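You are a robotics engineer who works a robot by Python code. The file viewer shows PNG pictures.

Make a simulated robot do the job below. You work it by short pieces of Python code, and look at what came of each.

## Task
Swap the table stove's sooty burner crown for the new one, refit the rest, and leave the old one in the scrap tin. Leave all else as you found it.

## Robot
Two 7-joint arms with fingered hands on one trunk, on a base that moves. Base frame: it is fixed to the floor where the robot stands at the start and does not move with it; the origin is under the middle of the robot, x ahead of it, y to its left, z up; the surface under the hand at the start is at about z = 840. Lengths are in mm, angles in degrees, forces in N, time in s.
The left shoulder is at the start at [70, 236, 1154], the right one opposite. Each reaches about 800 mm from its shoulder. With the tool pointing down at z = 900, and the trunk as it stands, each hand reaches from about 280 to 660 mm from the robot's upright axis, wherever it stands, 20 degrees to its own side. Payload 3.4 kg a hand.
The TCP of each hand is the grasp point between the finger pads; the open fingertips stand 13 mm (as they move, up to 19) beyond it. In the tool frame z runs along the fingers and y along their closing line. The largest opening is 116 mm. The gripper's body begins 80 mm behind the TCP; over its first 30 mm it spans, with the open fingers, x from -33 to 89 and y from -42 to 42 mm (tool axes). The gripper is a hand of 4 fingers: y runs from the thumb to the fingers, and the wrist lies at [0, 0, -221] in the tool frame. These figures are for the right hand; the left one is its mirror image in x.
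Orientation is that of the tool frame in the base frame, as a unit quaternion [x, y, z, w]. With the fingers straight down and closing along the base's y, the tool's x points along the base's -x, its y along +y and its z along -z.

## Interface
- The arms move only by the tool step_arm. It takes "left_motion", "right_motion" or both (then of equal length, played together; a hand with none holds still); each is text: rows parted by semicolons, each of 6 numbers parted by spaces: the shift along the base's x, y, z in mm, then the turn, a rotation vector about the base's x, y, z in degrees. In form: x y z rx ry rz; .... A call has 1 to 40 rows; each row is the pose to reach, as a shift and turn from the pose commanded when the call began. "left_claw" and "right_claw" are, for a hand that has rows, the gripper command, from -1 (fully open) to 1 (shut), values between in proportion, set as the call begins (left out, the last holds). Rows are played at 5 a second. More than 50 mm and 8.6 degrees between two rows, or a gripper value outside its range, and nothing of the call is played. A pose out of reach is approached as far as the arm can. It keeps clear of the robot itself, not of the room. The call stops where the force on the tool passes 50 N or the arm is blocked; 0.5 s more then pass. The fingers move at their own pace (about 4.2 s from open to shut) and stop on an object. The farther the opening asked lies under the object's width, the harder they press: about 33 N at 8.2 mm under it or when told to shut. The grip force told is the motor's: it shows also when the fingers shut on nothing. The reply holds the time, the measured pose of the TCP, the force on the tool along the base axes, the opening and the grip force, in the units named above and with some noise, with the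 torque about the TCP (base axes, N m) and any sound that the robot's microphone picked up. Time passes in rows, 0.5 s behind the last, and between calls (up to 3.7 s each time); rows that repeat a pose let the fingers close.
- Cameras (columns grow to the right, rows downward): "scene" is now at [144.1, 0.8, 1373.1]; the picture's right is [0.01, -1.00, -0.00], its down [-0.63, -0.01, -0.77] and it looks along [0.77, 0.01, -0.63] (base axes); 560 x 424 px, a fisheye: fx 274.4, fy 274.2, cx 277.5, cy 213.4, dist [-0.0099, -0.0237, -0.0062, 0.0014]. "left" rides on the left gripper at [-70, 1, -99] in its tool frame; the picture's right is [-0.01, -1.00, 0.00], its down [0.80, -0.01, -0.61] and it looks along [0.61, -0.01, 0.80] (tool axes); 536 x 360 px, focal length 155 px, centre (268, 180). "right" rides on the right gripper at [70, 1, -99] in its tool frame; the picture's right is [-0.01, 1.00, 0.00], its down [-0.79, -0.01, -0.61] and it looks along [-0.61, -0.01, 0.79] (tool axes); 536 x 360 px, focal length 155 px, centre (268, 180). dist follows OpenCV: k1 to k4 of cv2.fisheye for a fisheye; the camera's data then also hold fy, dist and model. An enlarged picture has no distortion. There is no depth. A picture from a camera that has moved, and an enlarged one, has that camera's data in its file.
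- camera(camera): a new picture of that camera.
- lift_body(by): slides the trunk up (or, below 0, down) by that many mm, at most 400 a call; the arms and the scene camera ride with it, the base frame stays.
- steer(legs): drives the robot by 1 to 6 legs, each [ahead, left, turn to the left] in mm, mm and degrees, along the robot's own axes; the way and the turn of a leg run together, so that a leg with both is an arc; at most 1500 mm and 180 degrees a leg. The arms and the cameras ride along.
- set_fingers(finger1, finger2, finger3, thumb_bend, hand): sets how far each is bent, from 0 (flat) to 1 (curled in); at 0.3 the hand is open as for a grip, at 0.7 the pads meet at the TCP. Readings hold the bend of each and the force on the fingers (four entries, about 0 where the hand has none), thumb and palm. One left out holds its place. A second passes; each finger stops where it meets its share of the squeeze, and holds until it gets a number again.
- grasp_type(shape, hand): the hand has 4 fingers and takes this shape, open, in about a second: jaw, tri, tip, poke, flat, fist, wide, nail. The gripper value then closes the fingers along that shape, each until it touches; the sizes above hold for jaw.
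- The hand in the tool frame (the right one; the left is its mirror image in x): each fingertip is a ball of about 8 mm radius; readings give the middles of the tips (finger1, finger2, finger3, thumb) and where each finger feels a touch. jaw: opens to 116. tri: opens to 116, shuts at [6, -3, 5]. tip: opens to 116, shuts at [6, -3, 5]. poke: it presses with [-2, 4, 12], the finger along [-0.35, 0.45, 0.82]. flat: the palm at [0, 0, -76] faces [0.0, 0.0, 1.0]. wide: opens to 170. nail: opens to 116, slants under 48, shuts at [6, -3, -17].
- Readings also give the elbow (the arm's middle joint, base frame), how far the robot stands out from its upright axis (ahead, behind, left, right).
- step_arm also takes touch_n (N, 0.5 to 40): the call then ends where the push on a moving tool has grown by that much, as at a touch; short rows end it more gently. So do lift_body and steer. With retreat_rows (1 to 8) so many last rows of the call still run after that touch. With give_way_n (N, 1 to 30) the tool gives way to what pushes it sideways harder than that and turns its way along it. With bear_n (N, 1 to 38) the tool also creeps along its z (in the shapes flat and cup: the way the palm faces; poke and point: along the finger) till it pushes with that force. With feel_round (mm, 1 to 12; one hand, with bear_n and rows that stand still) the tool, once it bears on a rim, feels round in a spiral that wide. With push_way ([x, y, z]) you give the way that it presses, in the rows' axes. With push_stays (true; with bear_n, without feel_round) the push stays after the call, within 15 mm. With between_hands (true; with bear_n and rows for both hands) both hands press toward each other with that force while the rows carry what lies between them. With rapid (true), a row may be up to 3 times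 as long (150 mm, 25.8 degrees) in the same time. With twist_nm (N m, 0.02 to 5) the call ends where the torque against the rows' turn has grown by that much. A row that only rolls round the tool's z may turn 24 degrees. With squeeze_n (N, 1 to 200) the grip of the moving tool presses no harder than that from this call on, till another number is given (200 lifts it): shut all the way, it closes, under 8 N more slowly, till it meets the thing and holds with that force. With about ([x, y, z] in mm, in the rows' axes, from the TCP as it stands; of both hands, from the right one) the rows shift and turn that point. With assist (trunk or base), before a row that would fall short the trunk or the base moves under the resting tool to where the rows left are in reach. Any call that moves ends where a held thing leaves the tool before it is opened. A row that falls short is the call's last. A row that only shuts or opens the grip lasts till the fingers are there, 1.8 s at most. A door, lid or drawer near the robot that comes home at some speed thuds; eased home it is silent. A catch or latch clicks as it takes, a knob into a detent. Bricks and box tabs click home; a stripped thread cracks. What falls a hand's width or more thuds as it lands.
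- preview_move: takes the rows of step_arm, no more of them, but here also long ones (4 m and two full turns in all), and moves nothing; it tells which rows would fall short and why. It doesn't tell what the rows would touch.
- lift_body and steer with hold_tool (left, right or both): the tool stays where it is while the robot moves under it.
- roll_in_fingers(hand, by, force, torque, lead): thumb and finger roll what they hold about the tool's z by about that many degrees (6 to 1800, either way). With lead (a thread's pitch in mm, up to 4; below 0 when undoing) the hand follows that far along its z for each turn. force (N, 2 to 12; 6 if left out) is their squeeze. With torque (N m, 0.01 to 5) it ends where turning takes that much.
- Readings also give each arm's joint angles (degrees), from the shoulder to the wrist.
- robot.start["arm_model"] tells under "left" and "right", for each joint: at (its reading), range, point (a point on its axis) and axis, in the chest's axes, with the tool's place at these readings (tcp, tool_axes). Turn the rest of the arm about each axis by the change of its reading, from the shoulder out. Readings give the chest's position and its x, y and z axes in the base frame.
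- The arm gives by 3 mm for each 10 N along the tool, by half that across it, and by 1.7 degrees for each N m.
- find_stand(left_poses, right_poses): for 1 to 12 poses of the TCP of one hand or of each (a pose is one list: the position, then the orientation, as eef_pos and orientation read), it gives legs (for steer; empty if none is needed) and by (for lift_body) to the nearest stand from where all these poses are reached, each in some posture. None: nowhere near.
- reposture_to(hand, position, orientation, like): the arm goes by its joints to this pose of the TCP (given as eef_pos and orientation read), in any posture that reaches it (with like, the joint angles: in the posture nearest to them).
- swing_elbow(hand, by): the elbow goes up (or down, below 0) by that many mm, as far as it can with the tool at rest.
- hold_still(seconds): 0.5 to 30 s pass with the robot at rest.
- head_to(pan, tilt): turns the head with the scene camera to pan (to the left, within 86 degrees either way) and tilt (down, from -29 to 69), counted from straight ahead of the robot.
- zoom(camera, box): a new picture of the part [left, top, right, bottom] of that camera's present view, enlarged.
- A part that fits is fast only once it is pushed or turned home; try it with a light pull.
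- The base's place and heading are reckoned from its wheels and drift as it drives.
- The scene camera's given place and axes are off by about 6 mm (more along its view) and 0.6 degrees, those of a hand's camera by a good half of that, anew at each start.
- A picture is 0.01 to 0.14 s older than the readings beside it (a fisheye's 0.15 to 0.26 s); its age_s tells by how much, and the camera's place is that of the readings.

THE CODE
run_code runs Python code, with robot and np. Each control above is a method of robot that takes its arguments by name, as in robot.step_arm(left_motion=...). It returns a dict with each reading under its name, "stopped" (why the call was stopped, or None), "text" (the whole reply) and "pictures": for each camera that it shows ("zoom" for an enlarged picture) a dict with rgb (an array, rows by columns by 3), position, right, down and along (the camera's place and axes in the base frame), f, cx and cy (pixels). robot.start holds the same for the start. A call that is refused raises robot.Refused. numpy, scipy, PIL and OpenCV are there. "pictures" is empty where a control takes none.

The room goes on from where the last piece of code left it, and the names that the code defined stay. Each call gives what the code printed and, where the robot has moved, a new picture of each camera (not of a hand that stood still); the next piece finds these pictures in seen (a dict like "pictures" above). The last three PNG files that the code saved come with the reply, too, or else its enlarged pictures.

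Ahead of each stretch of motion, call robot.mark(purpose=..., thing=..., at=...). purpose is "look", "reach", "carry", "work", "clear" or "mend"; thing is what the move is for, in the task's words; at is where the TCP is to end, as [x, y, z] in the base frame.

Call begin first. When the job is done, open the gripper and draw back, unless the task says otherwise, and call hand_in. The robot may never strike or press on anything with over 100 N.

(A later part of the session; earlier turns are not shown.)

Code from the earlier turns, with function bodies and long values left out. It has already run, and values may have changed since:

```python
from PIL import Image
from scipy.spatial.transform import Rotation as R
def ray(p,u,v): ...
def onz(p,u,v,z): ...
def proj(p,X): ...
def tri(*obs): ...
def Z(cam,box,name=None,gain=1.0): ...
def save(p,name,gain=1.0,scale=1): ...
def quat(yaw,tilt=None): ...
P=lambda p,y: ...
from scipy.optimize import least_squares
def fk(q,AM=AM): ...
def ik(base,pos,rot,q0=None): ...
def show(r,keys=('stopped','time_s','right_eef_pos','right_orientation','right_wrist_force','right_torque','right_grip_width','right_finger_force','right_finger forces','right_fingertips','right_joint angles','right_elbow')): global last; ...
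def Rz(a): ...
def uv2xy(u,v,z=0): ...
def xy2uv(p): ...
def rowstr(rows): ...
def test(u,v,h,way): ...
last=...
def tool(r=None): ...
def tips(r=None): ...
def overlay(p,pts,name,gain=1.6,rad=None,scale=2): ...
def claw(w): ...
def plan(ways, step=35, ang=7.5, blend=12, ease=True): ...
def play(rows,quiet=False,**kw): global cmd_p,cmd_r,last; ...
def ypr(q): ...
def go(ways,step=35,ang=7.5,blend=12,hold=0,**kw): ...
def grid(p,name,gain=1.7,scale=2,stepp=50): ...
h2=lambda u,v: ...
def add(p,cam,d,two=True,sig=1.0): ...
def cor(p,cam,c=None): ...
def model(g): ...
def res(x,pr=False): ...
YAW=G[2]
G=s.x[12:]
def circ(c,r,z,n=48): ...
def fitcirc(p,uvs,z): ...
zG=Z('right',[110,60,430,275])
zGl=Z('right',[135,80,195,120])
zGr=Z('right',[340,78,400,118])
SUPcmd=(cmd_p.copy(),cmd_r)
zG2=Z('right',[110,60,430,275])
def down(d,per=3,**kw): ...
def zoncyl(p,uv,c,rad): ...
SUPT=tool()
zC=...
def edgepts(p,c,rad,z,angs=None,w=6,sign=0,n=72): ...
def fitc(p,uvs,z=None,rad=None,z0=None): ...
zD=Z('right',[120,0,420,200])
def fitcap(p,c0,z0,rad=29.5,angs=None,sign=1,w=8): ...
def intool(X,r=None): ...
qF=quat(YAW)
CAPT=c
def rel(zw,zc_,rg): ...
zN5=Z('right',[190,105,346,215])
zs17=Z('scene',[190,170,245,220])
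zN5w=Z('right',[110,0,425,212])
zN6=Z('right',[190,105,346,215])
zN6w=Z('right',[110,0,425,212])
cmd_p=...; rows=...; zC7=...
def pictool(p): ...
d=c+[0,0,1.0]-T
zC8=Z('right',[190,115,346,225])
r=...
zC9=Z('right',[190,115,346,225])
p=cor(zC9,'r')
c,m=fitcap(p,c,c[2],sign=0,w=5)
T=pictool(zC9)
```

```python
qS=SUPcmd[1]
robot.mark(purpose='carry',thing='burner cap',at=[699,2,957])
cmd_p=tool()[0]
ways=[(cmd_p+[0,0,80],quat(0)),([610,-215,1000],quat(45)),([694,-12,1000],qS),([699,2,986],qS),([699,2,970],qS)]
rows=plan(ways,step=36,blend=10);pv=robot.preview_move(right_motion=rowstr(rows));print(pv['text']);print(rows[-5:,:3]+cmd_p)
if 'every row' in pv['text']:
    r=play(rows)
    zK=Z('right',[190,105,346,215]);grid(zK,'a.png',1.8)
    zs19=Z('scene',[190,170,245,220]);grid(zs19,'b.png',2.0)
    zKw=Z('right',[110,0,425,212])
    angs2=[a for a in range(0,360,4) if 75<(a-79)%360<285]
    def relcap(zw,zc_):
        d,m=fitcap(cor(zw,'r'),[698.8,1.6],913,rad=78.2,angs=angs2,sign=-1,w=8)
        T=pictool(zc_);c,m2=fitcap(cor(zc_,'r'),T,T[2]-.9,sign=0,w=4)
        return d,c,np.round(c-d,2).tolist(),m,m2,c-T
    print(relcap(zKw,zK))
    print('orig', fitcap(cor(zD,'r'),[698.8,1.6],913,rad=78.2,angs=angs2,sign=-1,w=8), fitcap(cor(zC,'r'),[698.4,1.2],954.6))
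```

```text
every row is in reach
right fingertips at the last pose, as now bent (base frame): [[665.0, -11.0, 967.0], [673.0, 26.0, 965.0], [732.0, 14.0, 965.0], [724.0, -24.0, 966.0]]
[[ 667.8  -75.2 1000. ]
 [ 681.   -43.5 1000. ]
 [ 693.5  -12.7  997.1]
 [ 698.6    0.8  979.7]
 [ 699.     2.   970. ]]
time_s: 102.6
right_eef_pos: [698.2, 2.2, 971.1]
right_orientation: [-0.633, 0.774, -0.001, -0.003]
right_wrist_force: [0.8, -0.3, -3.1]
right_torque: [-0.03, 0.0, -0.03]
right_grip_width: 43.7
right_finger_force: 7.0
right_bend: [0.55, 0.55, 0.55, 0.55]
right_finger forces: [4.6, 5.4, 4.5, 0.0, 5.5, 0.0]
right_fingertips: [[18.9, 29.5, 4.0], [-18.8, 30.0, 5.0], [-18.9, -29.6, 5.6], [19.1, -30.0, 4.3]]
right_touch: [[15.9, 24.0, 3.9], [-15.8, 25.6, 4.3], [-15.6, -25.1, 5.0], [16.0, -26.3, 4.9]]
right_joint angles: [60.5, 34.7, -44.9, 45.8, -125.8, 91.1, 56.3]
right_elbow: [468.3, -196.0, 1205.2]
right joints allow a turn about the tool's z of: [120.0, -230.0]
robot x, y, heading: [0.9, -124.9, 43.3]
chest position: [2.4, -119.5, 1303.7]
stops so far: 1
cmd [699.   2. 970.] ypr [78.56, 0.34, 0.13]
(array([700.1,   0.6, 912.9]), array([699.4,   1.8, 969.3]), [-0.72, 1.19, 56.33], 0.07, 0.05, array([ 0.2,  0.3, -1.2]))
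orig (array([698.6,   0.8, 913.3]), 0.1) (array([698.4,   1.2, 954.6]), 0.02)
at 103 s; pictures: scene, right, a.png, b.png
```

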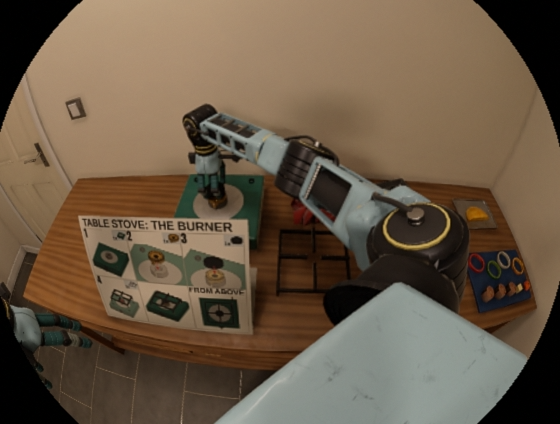

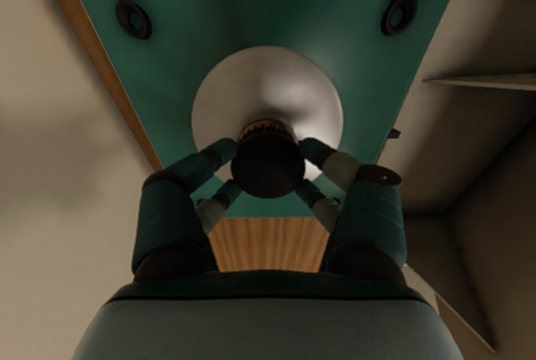

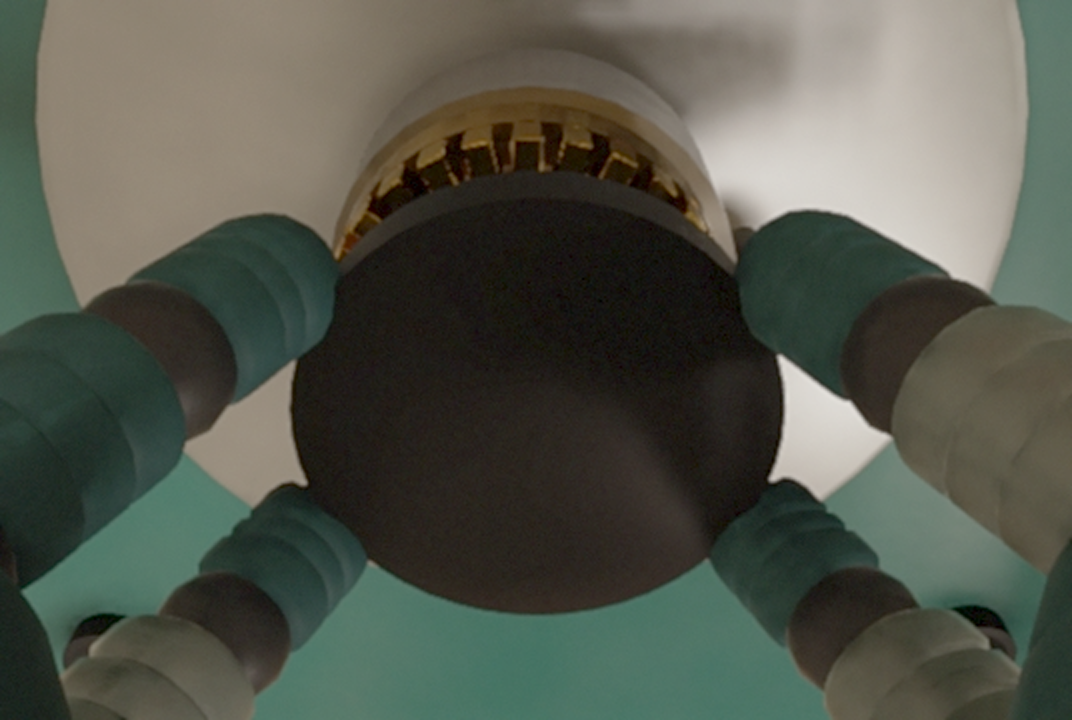

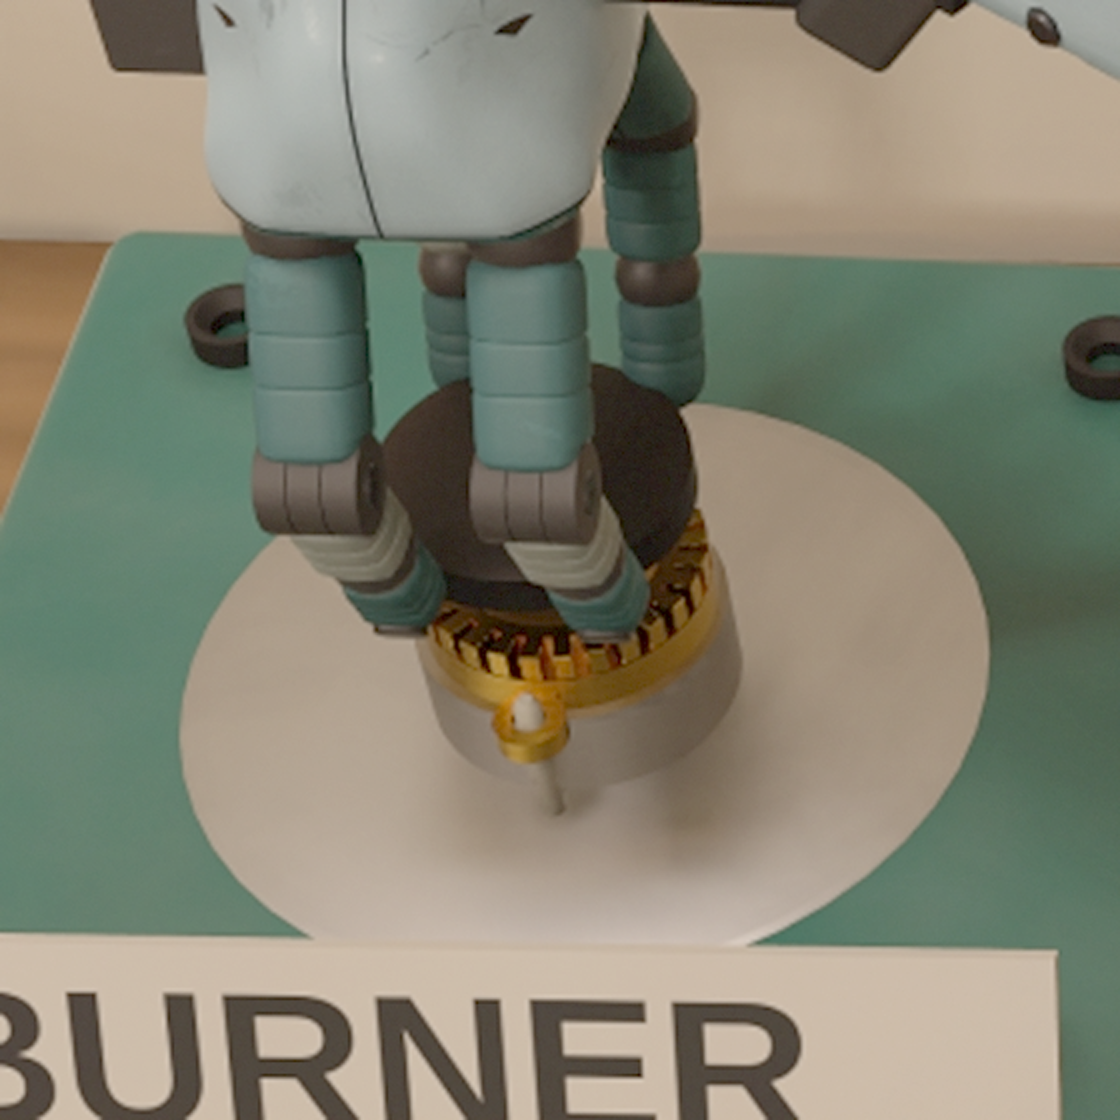

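```python
rows=np.array([[0.7,-0.8,-z,0,0,0] for z in (2,4,6,8,10,12,14,16,18,20)])
r=play(rows,touch_n=3.5)
zK2=Z('right',[190,105,346,215]);grid(zK2,'a.png',1.8)
zs20=Z('scene',[190,170,245,220]);grid(zs20,'b.png',2.0)
zK2w=Z('right',[110,0,425,212]);print(relcap(zK2w,zK2))
```

```text
time_s: 105.0
right_eef_pos: [700.0, 0.7, 956.2]
right_orientation: [-0.633, 0.774, -0.001, -0.002]
right_wrist_force: [1.0, -0.3, 0.2]
right_torque: [0.0, -0.02, 0.0]
right_grip_width: 43.7
right_finger_force: 6.9
right_bend: [0.55, 0.55, 0.55, 0.55]
right_finger forces: [5.2, 5.7, 5.0, 0.0, 5.6, 0.0]
right_fingertips: [[19.3, 29.8, 4.7], [-18.8, 30.0, 5.0], [-18.9, -29.6, 5.6], [19.1, -30.0, 4.3]]
right_touch: [[15.2, 24.4, 4.1], [-16.0, 25.0, 5.7], [-15.9, -25.7, 4.9], [15.7, -25.4, 5.2]]
right_joint angles: [60.0, 33.8, -45.5, 43.5, -125.9, 88.9, 55.4]
right_elbow: [459.8, -192.7, 1204.3]
right joints allow a turn about the tool's z of: [120.0, -230.0]
robot x, y, heading: [0.9, -124.9, 43.3]
chest position: [2.5, -119.2, 1303.7]
stops so far: 1
stopped in row 10 (right hand): the force on the tool changed by as much as was asked; the commanded pose now lies on the row's line, as far along as the tool got
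cmd [700.    0.7 956.2] ypr [78.55, 0.25, 0.06]
(array([699.9,   0.1, 912.4]), array([700.8,   0.6, 953.8]), [0.95, 0.51, 41.45], 0.09, 0.05, array([ 0.3, -0.1, -1.6]))
at 105 s; pictures: scene, right, a.png, b.png
```

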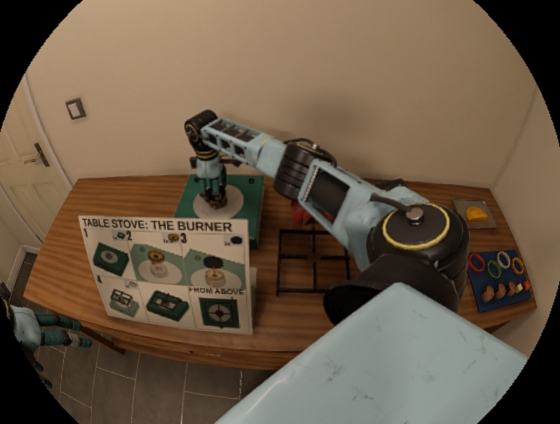

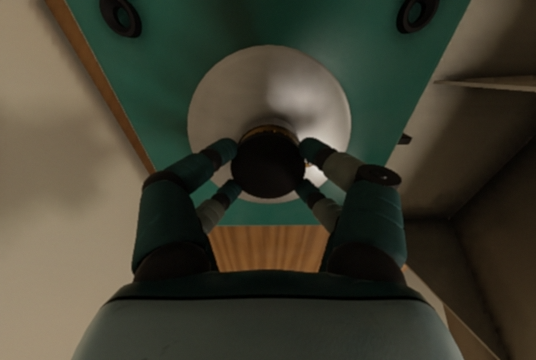

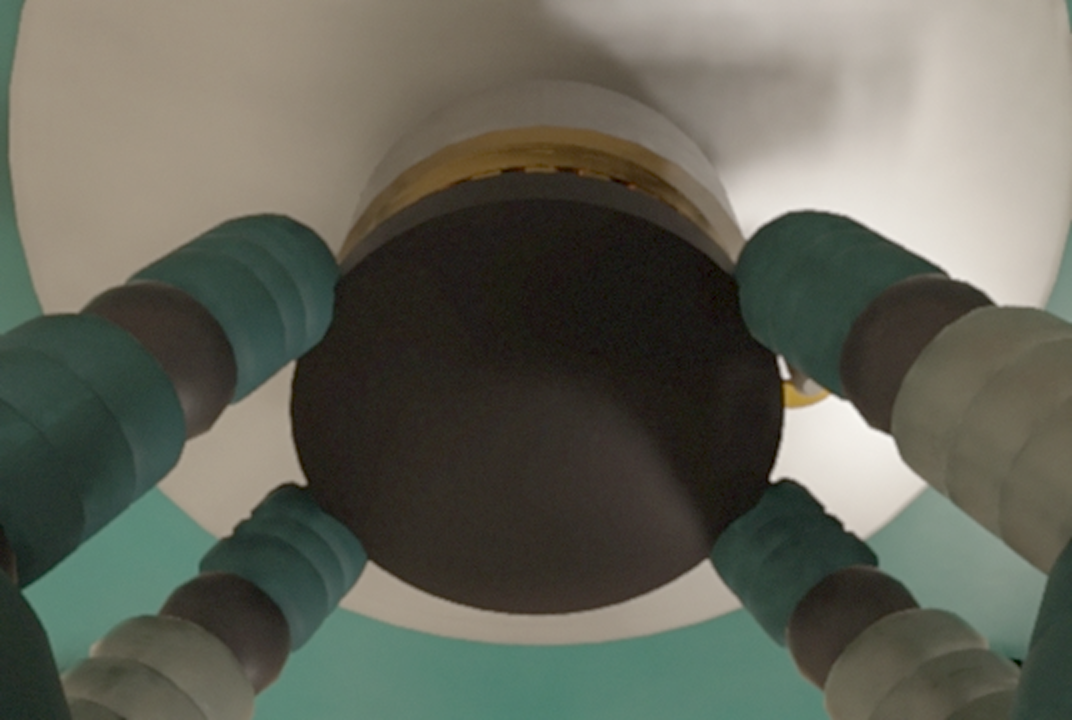

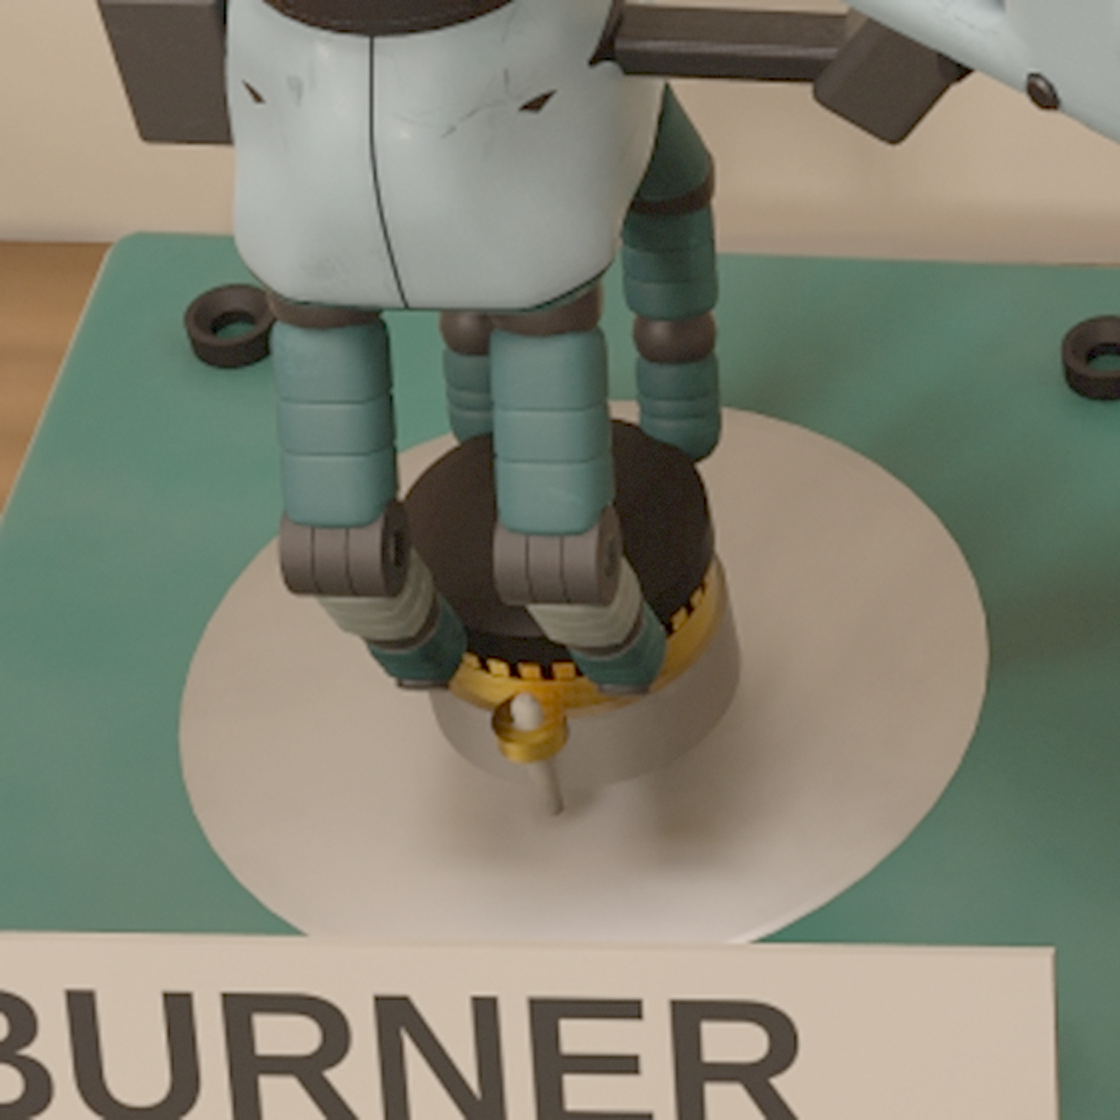

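```python
cmd_r=qS
robot.mark(purpose='clear',thing='burner cap',at=[700,1,1000])
r=play(np.zeros((2,6)),right_claw=claw(62),quiet=True);print(r['right_eef_pos'],r['right_grip_width'],r['right_wrist_force'])
zK3=Z('right',[190,105,346,215]);grid(zK3,'c.png',1.8);zK3w=Z('right',[110,0,425,212]);print(relcap(zK3w,zK3))
if r['right_grip_width']>55:
    cmd_p=tool()[0]
    robot.mark(purpose='reach',thing='pan support',at=SUPT[0].tolist())
    ways=[(cmd_p+[0,0,45],qS),([610,-195,1000],qS),([472,-291,958],qS),([466.8,-295.3,925],qS)]
    rows=plan(ways,step=36,blend=11);pv=robot.preview_move(right_motion=rowstr(rows));print(pv['text']);print(rows[:4,:3])
    if 'every row' in pv['text']:
        r=play(rows)
        zU=Z('right',[110,40,430,255]);grid(zU,'a.png',1.9)
        zs21=Z('scene',[194,175,240,218]);grid(zs21,'b.png',2.0)
```

```text
[700.3, 0.4, 956.3] 61.9 [0.3, 0.0, 0.8]
(array([699.1,   1.4, 913.5]), array([700. ,   1.4, 955.2]), [0.87, 0.05, 41.74], 0.08, 0.04, array([ 0.9,  0.7, -1.2]))
every row is in reach
right fingertips at the last pose, as now bent (base frame): [[424.0, -306.0, 921.0], [431.0, -269.0, 920.0], [508.0, -285.0, 920.0], [500.0, -322.0, 920.0]]
[[ -0.   -0.   10.7]
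 [ -0.7  -1.5  35.8]
 [-11.8 -25.5  44.8]
 [-26.8 -57.9  44.6]]
time_s: 111.3
right_eef_pos: [467.0, -295.6, 925.6]
right_orientation: [-0.633, 0.774, 0.001, -0.001]
right_wrist_force: [0.1, 0.7, -1.2]
right_torque: [0.0, 0.0, 0.0]
right_grip_width: 62.1
right_finger_force: 0.1
right_bend: [0.49, 0.49, 0.49, 0.48]
right_finger forces: [0.1, 0.0, 0.0, 0.0, 0.0, 0.0]
right_fingertips: [[18.7, 38.8, 3.6], [-19.5, 39.1, 4.4], [-18.3, -38.5, 5.6], [18.9, -39.3, 5.2]]
right_joint angles: [10.7, 117.1, -65.6, 128.9, -101.0, 32.7, 81.0]
right_elbow: [384.4, -431.9, 1407.0]
right joints allow a turn about the tool's z of: [90.0, -330.0]
robot x, y, heading: [0.9, -124.9, 43.3]
chest position: [0.5, -121.7, 1304.4]
stops so far: 1
cmd [ 466.8 -295.3  925. ] ypr [78.55, 0.02, 0.16]
at 111 s; pictures: scene, right, c.png, a.png, b.png
```

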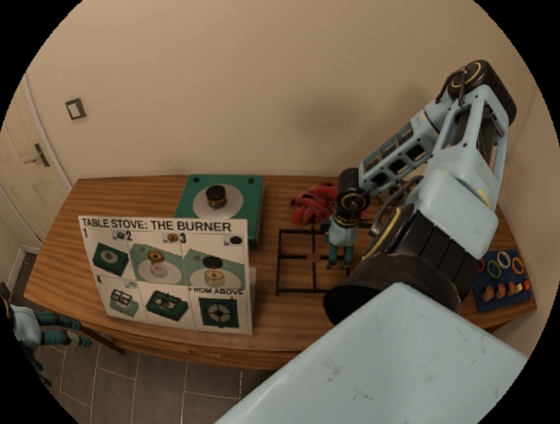

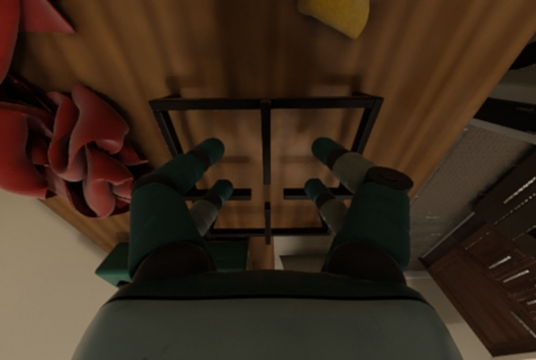

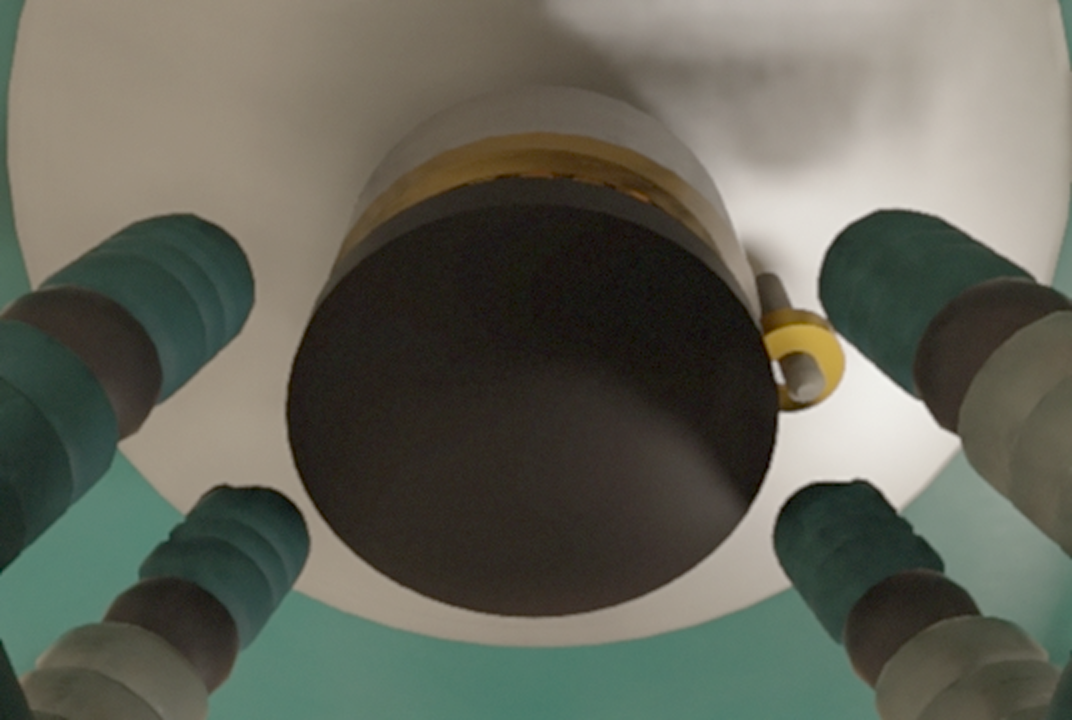

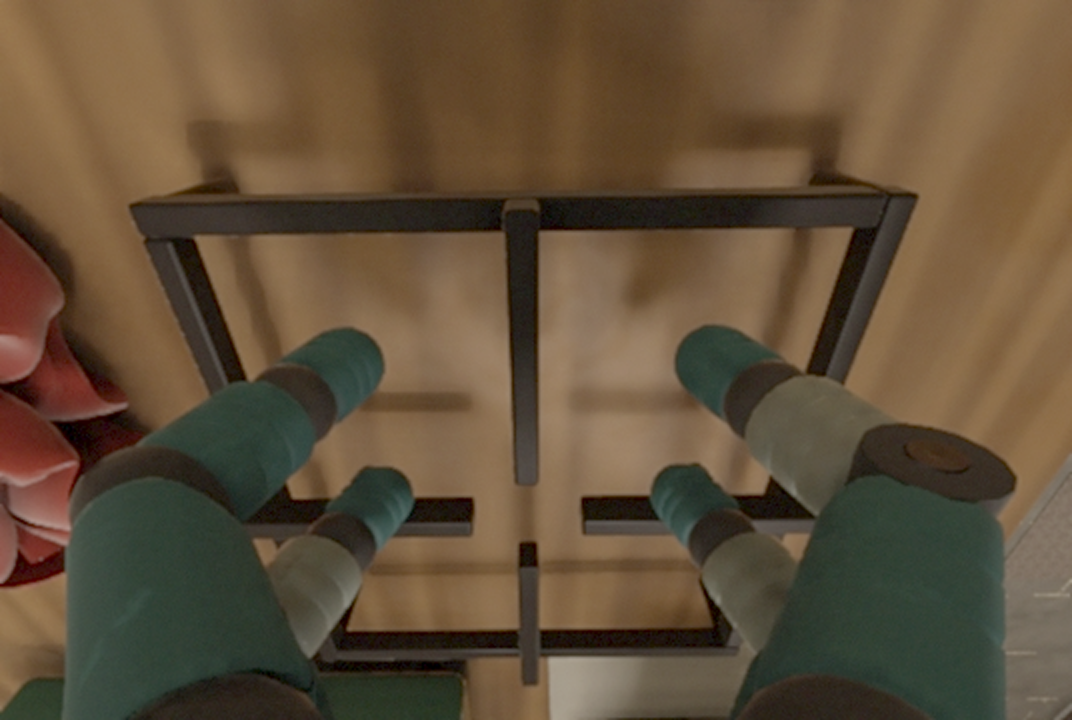

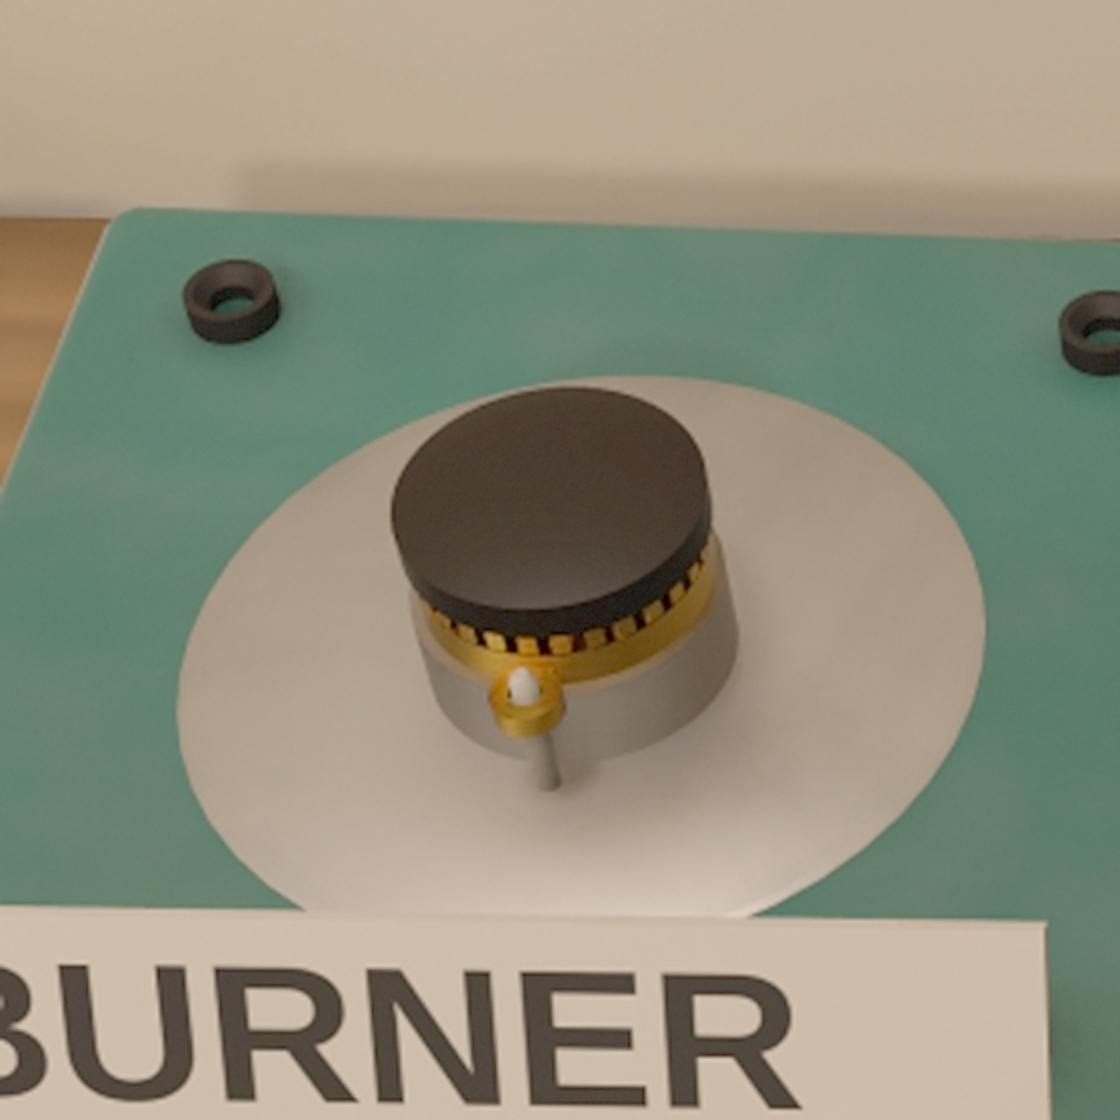

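```python
d=np.array([466.9,-295.3,896.0])-tool()[0]
r=go([(cmd_p+d,qS)],step=10,right_claw=claw(26),squeeze_n=200,quiet=True);print(r['stopped'],r['right_eef_pos'],r['right_grip_width'],r['right_wrist_force'])
zU2=Z('right',[110,60,430,275]);grid(zU2,'b.png',1.9)
d=np.array([466.9,-295.3,896.0])-(tool()[0]+pictool(zU2))/2;print(d)
if np.abs(d).max()<3:
    r=play(np.array([list(d*.7)+[0,0,0]]*5),right_claw=1)
zU3=Z('right',[110,60,430,275]);grid(zU3,'a.png',1.9)
```

```text
None [466.4, -295.3, 894.7] 26.1 [0.0, -0.2, -0.1]
[ 0.3 -0.9  0.5]
time_s: 115.9
right_eef_pos: [465.4, -295.2, 894.5]
right_orientation: [-0.632, 0.775, 0.001, -0.002]
right_wrist_force: [-0.5, -0.4, -0.1]
right_mean force: [0.02, 0.22, 0.0]
right_torque: [0.01, 0.02, -0.04]
right_grip_width: 6.2
right_finger_force: 32.9
right_bend: [0.71, 0.7, 0.69, 0.67]
right_finger forces: [30.3, 29.3, 30.3, 0.0, 30.0, 0.0]
right_fingertips: [[18.8, 6.8, 3.4], [-19.4, 6.7, 4.3], [-19.5, -9.7, 4.4], [18.2, -10.2, 3.2]]
right_touch: [[19.3, 3.3, 4.2], [-18.8, 3.1, 4.2], [-19.0, -4.4, 3.8], [19.4, -5.7, 3.0]]
right_joint angles: [9.0, 110.9, -66.6, 124.9, -107.4, 32.4, 85.0]
right_elbow: [394.2, -435.7, 1377.1]
right joints allow a turn about the tool's z of: [90.0, -330.0]
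robot x, y, heading: [0.9, -124.9, 43.3]
chest position: [1.0, -121.8, 1304.4]
stops so far: 1
cmd [ 466.9 -295.7  895.8] ypr [78.39, 0.11, 0.23]
at 116 s; pictures: scene, right, b.png, a.png
```

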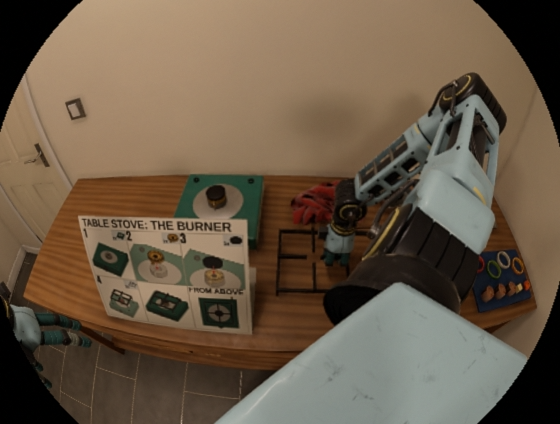

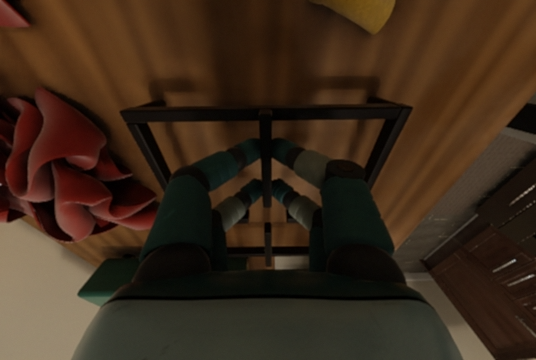

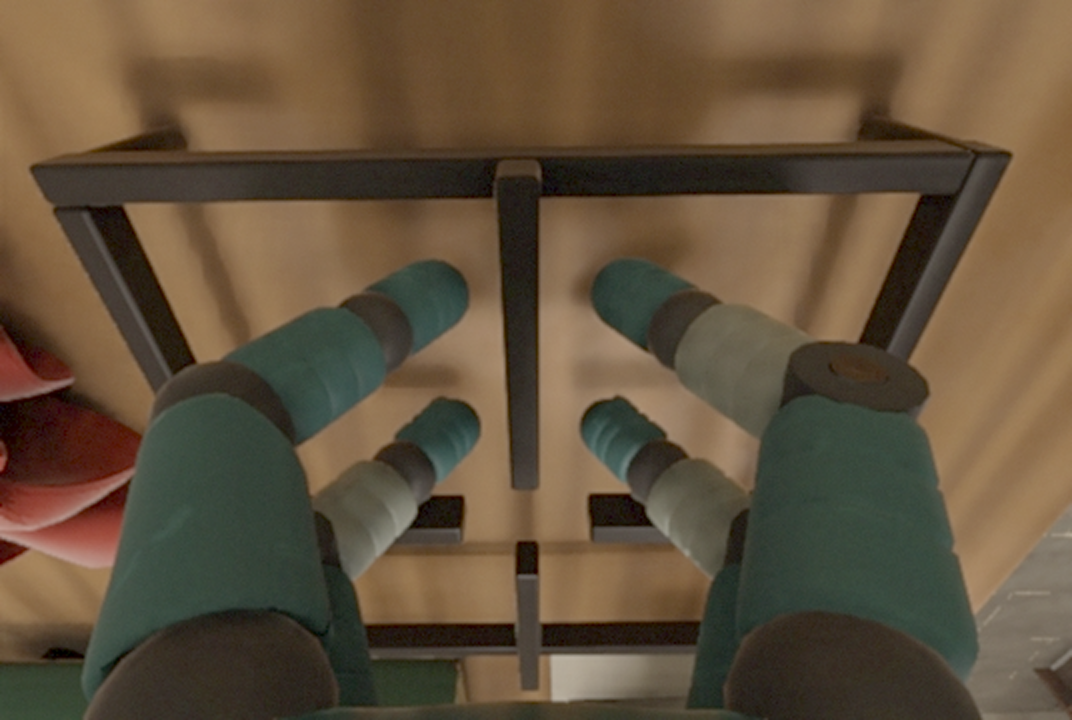

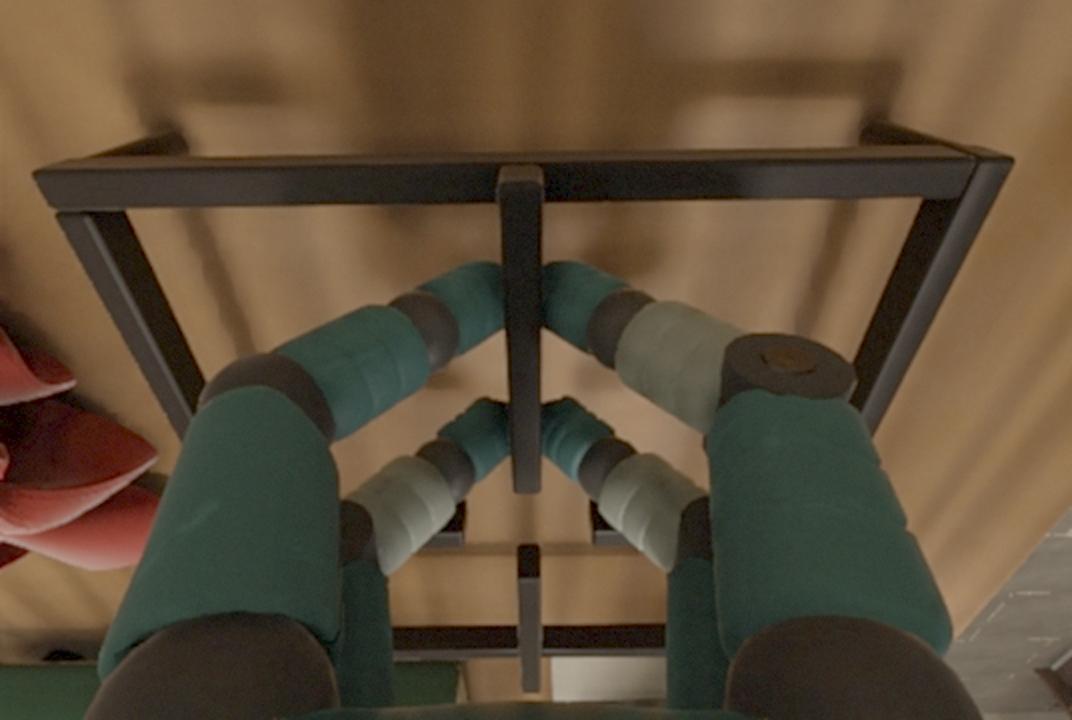

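```python
g0=G.copy();g0[:3]=0;ML=model(g0)
def pnp(p,d):
    p=cor(p,'r');T=pictool(p)
    def f(x):
        Q=Rz(x[3])*R.from_euler('YX',x[4:6],degrees=True)
        return np.concatenate([proj(p,x[:3]+Q.apply(ML[k]-[0,0,912.5]))[0]-h2(*uv) for k,uv in d.items()])
    s=least_squares(f,np.r_[T+[10,50,-55],YAW,0,0]);return np.round(s.x,2).tolist(),round(float(np.abs(s.fun).max()),2)
a=pnp(zG,dict(BR=(44,172),FR=(1007,161),Ro=(525,179),Ri=(528,488),Lo=(531,686),Li=(530,573)))
b=pnp(zG2,dict(BR=(35,172),FR=(1011,163),Ro=(526,180),Ri=(529,484),Lo=(531,672),Li=(530,564)))
print(a,pictool(zG));print(b,pictool(zG2))
sag=float(np.clip(a[0][5]-b[0][5],1,3));print(sag)
qL=R.from_rotvec(Rz(YAW).apply([sag,0,0]),degrees=True)*qS
robot.mark(purpose='carry',thing='pan support',at=[689,-48.6,968])
cmd_p=tool()[0]
ways=[(cmd_p+[0,0,70],qL),([622,-282,1032],qL),([686,-62,1034],qL),([689,-48.6,1030],qL),([689,-48.6,1003],qL)]
rows=plan(ways,step=28,blend=12);pv=robot.preview_move(right_motion=rowstr(rows));print(pv['text']);print(rows[:,:3]+cmd_p)
if 'every row' in pv['text']:
    r=play(rows)
    zV=Z('right',[110,60,430,275]);grid(zV,'a.png',1.9)
    zs22=Z('scene',[170,150,272,235]);grid(zs22,'b.png',1.9)
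```

```text
([698.51, 0.97, 912.45, -11.4, 0.01, -0.21], 0.86) [688.  -49.9 968.7]
([698.51, -2.48, 972.53, -11.72, -0.46, -3.03], 1.8) [ 687.9  -49.1 1032.4]
2.82
every row is in reach
right fingertips at the last pose, as now bent (base frame): [[679.0, -66.0, 999.0], [686.0, -29.0, 1001.0], [703.0, -32.0, 1001.0], [695.0, -70.0, 1000.0]]
[[ 465.4 -295.2  902.5]
 [ 465.4 -295.2  922.6]
 [ 465.9 -295.2  949. ]
 [ 477.1 -294.2  968.5]
 [ 500.6 -292.2  979.7]
 [ 525.1 -290.2  990.2]
 [ 549.6 -288.1 1000.8]
 [ 574.2 -286.  1011.4]
 [ 598.6 -283.9 1021.9]
 [ 619.7 -277.1 1030.4]
 [ 629.8 -255.  1032.2]
 [ 637.3 -229.3 1032.5]
 [ 644.8 -203.6 1032.7]
 [ 652.3 -177.9 1032.9]
 [ 659.8 -152.2 1033.2]
 [ 667.2 -126.5 1033.4]
 [ 674.7 -100.8 1033.6]
 [ 682.1  -75.1 1033.6]
 [ 687.8  -53.7 1027. ]
 [ 688.9  -48.9 1010.8]
 [ 689.   -48.6 1003. ]]
time_s: 121.7
right_eef_pos: [690.1, -49.7, 1005.3]
right_orientation: [-0.632, 0.774, 0.016, 0.019]
right_wrist_force: [0.1, -0.2, -8.0]
right_torque: [-0.42, 0.1, 0.0]
right_grip_width: 6.3
right_finger_force: 33.4
right_bend: [0.71, 0.7, 0.69, 0.67]
right_finger forces: [33.6, 28.6, 29.1, 0.0, 33.0, 0.0]
right_fingertips: [[18.8, 6.8, 3.4], [-19.4, 6.7, 4.3], [-19.5, -9.7, 4.4], [18.2, -10.2, 3.2]]
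right_touch: [[19.5, 2.6, 2.4], [-19.1, 3.2, 4.0], [-18.6, -4.9, 3.6], [19.1, -5.9, 3.2]]
right_joint angles: [49.3, 47.8, -34.2, 68.0, -121.7, 96.9, 59.7]
right_elbow: [463.1, -271.1, 1195.8]
right joints allow a turn about the tool's z of: [120.0, -230.0]
robot x, y, heading: [0.9, -124.9, 43.3]
chest position: [3.5, -120.5, 1302.5]
stops so far: 1
cmd [ 689.   -48.6 1003. ] ypr [78.46, -2.85, 0.04]
at 122 s; pictures: scene, right, a.png, b.png
```

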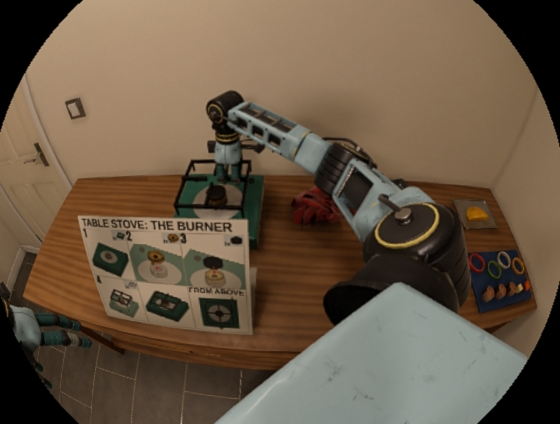

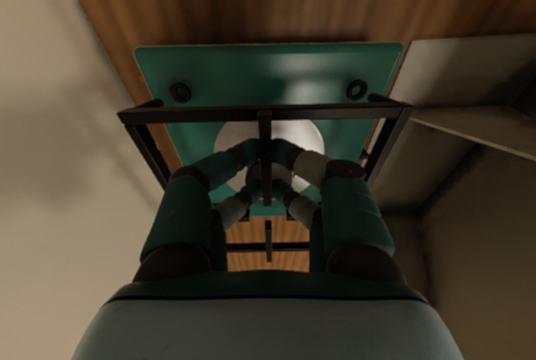

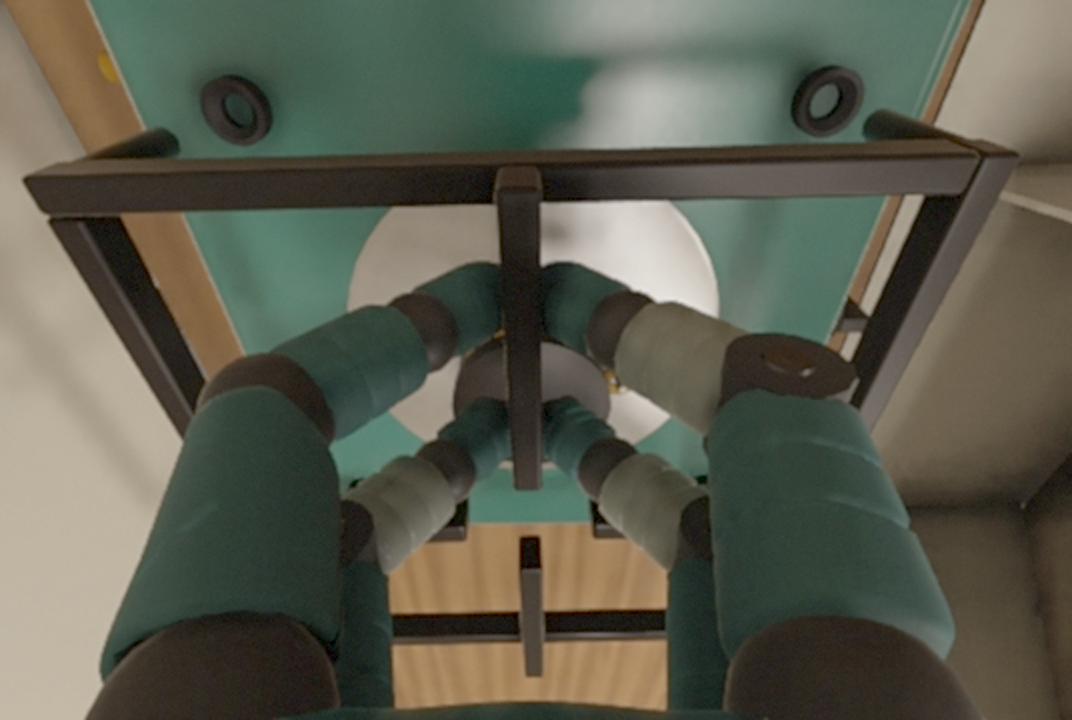

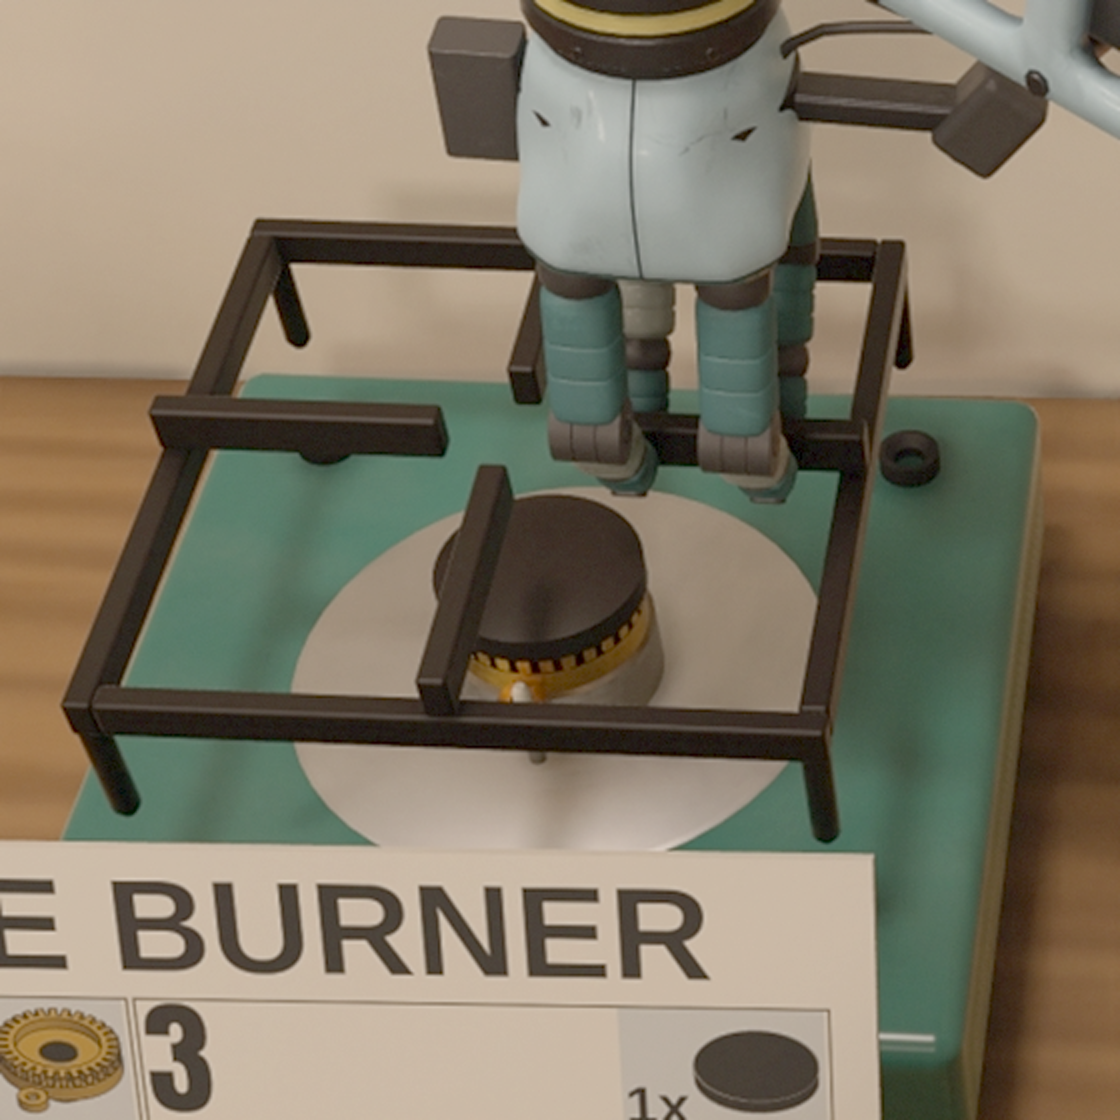

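```python
v=pnp(zV,dict(BR=(24,179),FR=(1019,156),Ro=(519,182),Ri=(528,489),Lo=(533,675),Li=(532,567)));print(v,pictool(zV))
zSl=Z('right',[140,72,200,112]);zSr=Z('right',[338,70,398,110])
Image.fromarray(np.hstack([(255*(z['rgb']/255.)**.45).astype(np.uint8) for z in (zSl,zSr)])).save('a.png')
for z in (918,920,922):
    A=onz(cor(zV,'r'),*h2(234,109),z);Bq=onz(cor(zV,'r'),*h2(831,101),z);print(z,A,Bq,np.linalg.norm(A-Bq),np.degrees(np.arctan2(*(A-Bq)[1::-1])),(A+Bq)/2)
x=v[0];Q=Rz(x[3])*R.from_euler('YX',x[4:6],degrees=True)
print('feet',[x[:3]+Q.apply([i*91.5,j*91.5,0]) for j in (-1,1) for i in (1,-1)])
x=a[0];Q=Rz(x[3])*R.from_euler('YX',x[4:6],degrees=True)
print('feet seated',[x[:3]+Q.apply([i*91.5,j*91.5,0]) for j in (-1,1) for i in (1,-1)])
```

```text
([701.36, -0.3, 949.67, -11.22, -0.48, 0.12], 1.51) [ 689.7  -50.3 1004.2]
918 [ 771.3 -109.1  918. ] [589.6 -71.6 918. ] 185.5486988784686 -11.630926634639195 [680.5 -90.3 918. ]
920 [ 770.3 -109.2  920. ] [590.5 -72.2 920. ] 183.51863861897357 -11.630926634639193 [680.4 -90.7 920. ]
922 [ 769.2 -109.3  922. ] [591.5 -72.7 922. ] 181.48857835947845 -11.630926634639197 [680.3 -91.  922. ]
feet [array([ 773.3, -107.9,  950.2]), array([593.8, -72.2, 948.7]), array([808.9,  71.6, 950.6]), array([629.4, 107.3, 949.1])]
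feet seated [array([ 770.1, -106.8,  912.8]), array([590.7, -70.6, 912.8]), array([806.3,  72.6, 912.1]), array([626.9, 108.7, 912.1])]
at 122 s; pictures: a.png
```

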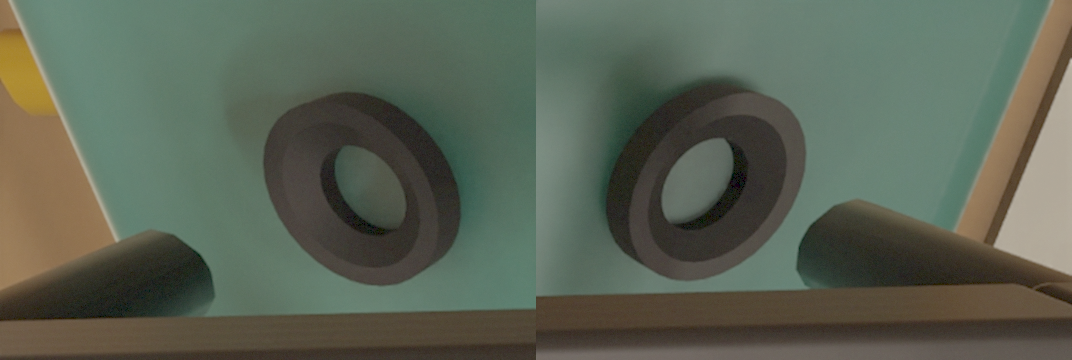

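```python
def sock(p,uvs,z=920): 
    p=cor(p,'r');X=np.array([onz(p,*uv,z) for uv in uvs])[:,:2]
    f=least_squares(lambda c:np.linalg.norm(X-c,axis=1)-9.7,X.mean(0));return f.x,np.abs(f.fun).max()
s1=sock(zSl,[(263,165),(277,118),(315,104),(370,120),(420,175),(438,235),(420,274),(385,285),(330,268),(280,215)]);s2=sock(zSr,[(u-536,v) for u,v in [(806,155),(792,108),(752,92),(700,110),(650,168),(631,230),(648,270),(685,281),(740,262),(790,208)]])
t1=sock(zGl,[(127,170),(140,125),(185,106),(240,116),(300,165),(332,235),(140,215)]);t2=sock(zGr,[(u-536,v) for u,v in [(934,165),(920,122),(875,103),(820,113),(760,165),(727,232),(925,205)]])
print(s1,s2,t1,t2)
shift=(s1[0]+s2[0])/2-(t1[0]+t2[0])/2
dyaw=np.degrees(np.arctan2(*(s1[0]-s2[0])[::-1])-np.arctan2(*(t1[0]-t2[0])[::-1]));print(shift,dyaw)
x=v[0];Qv=Rz(x[3])*R.from_euler('YX',x[4:6],degrees=True)
Qt=Rz(a[0][3]+dyaw);Ct=np.array(a[0][:3])+np.r_[shift,0]
dR=Qt*Qv.inv();T=pictool(zV);Tn=Ct+dR.apply(T-np.array(x[:3]));d=Tn-T;print(d,dR.as_rotvec(degrees=True))
if np.abs(d[:2]).max()<6:
    r=go([(cmd_p+[d[0],d[1],-10],dR*cmd_r),(cmd_p+[d[0],d[1],-22],dR*cmd_r)],step=8,blend=2)
    zV2=Z('right',[110,60,430,275]);grid(zV2,'a.png',1.9)
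    zs23=Z('scene',[170,150,272,235]);grid(zs23,'b.png',1.9)
    zSl2=Z('right',[135,76,195,116]);zSr2=Z('right',[340,74,400,114])
    Image.fromarray(np.hstack([(255*(z['rgb']/255.)**.45).astype(np.uint8) for z in (zSl2,zSr2)])).save('c.png')
```

```text
(array([ 771.4, -107.9]), np.float64(0.6514060411149956)) (array([590., -71.]), np.float64(0.7901965877509429)) (array([ 771.1, -107.4]), np.float64(0.5993770729630814)) (array([589.3, -70.7]), np.float64(0.4421661533315433))
[ 0.5 -0.4] -0.10630993328153471
[ -2.2   1.  -37.1] [-0.   0.5 -0.3]
time_s: 123.1
right_eef_pos: [687.4, -47.5, 981.3]
right_orientation: [-0.628, 0.778, 0.019, 0.016]
right_wrist_force: [-0.5, -1.5, -8.4]
right_torque: [-0.35, 0.13, 0.04]
right_grip_width: 6.3
right_finger_force: 32.5
right_bend: [0.71, 0.7, 0.69, 0.67]
right_finger forces: [33.1, 28.5, 29.4, 0.0, 32.4, 0.0]
right_fingertips: [[19.1, 7.4, 3.4], [-19.4, 6.7, 4.3], [-19.5, -9.7, 4.4], [18.2, -10.2, 3.2]]
right_touch: [[19.3, 2.2, 3.3], [-19.4, 2.6, 4.3], [-19.5, -5.5, 3.8], [18.9, -5.6, 4.5]]
right_joint angles: [47.8, 46.7, -34.9, 66.5, -122.2, 94.4, 59.8]
right_elbow: [458.2, -267.1, 1185.4]
right joints allow a turn about the tool's z of: [120.0, -230.0]
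robot x, y, heading: [0.9, -124.9, 43.3]
chest position: [3.5, -120.4, 1302.5]
stops so far: 1
cmd [686.8 -47.6 981. ] ypr [77.81, -2.79, 0.54]
at 123 s; pictures: scene, right, a.png, b.png, c.png
```

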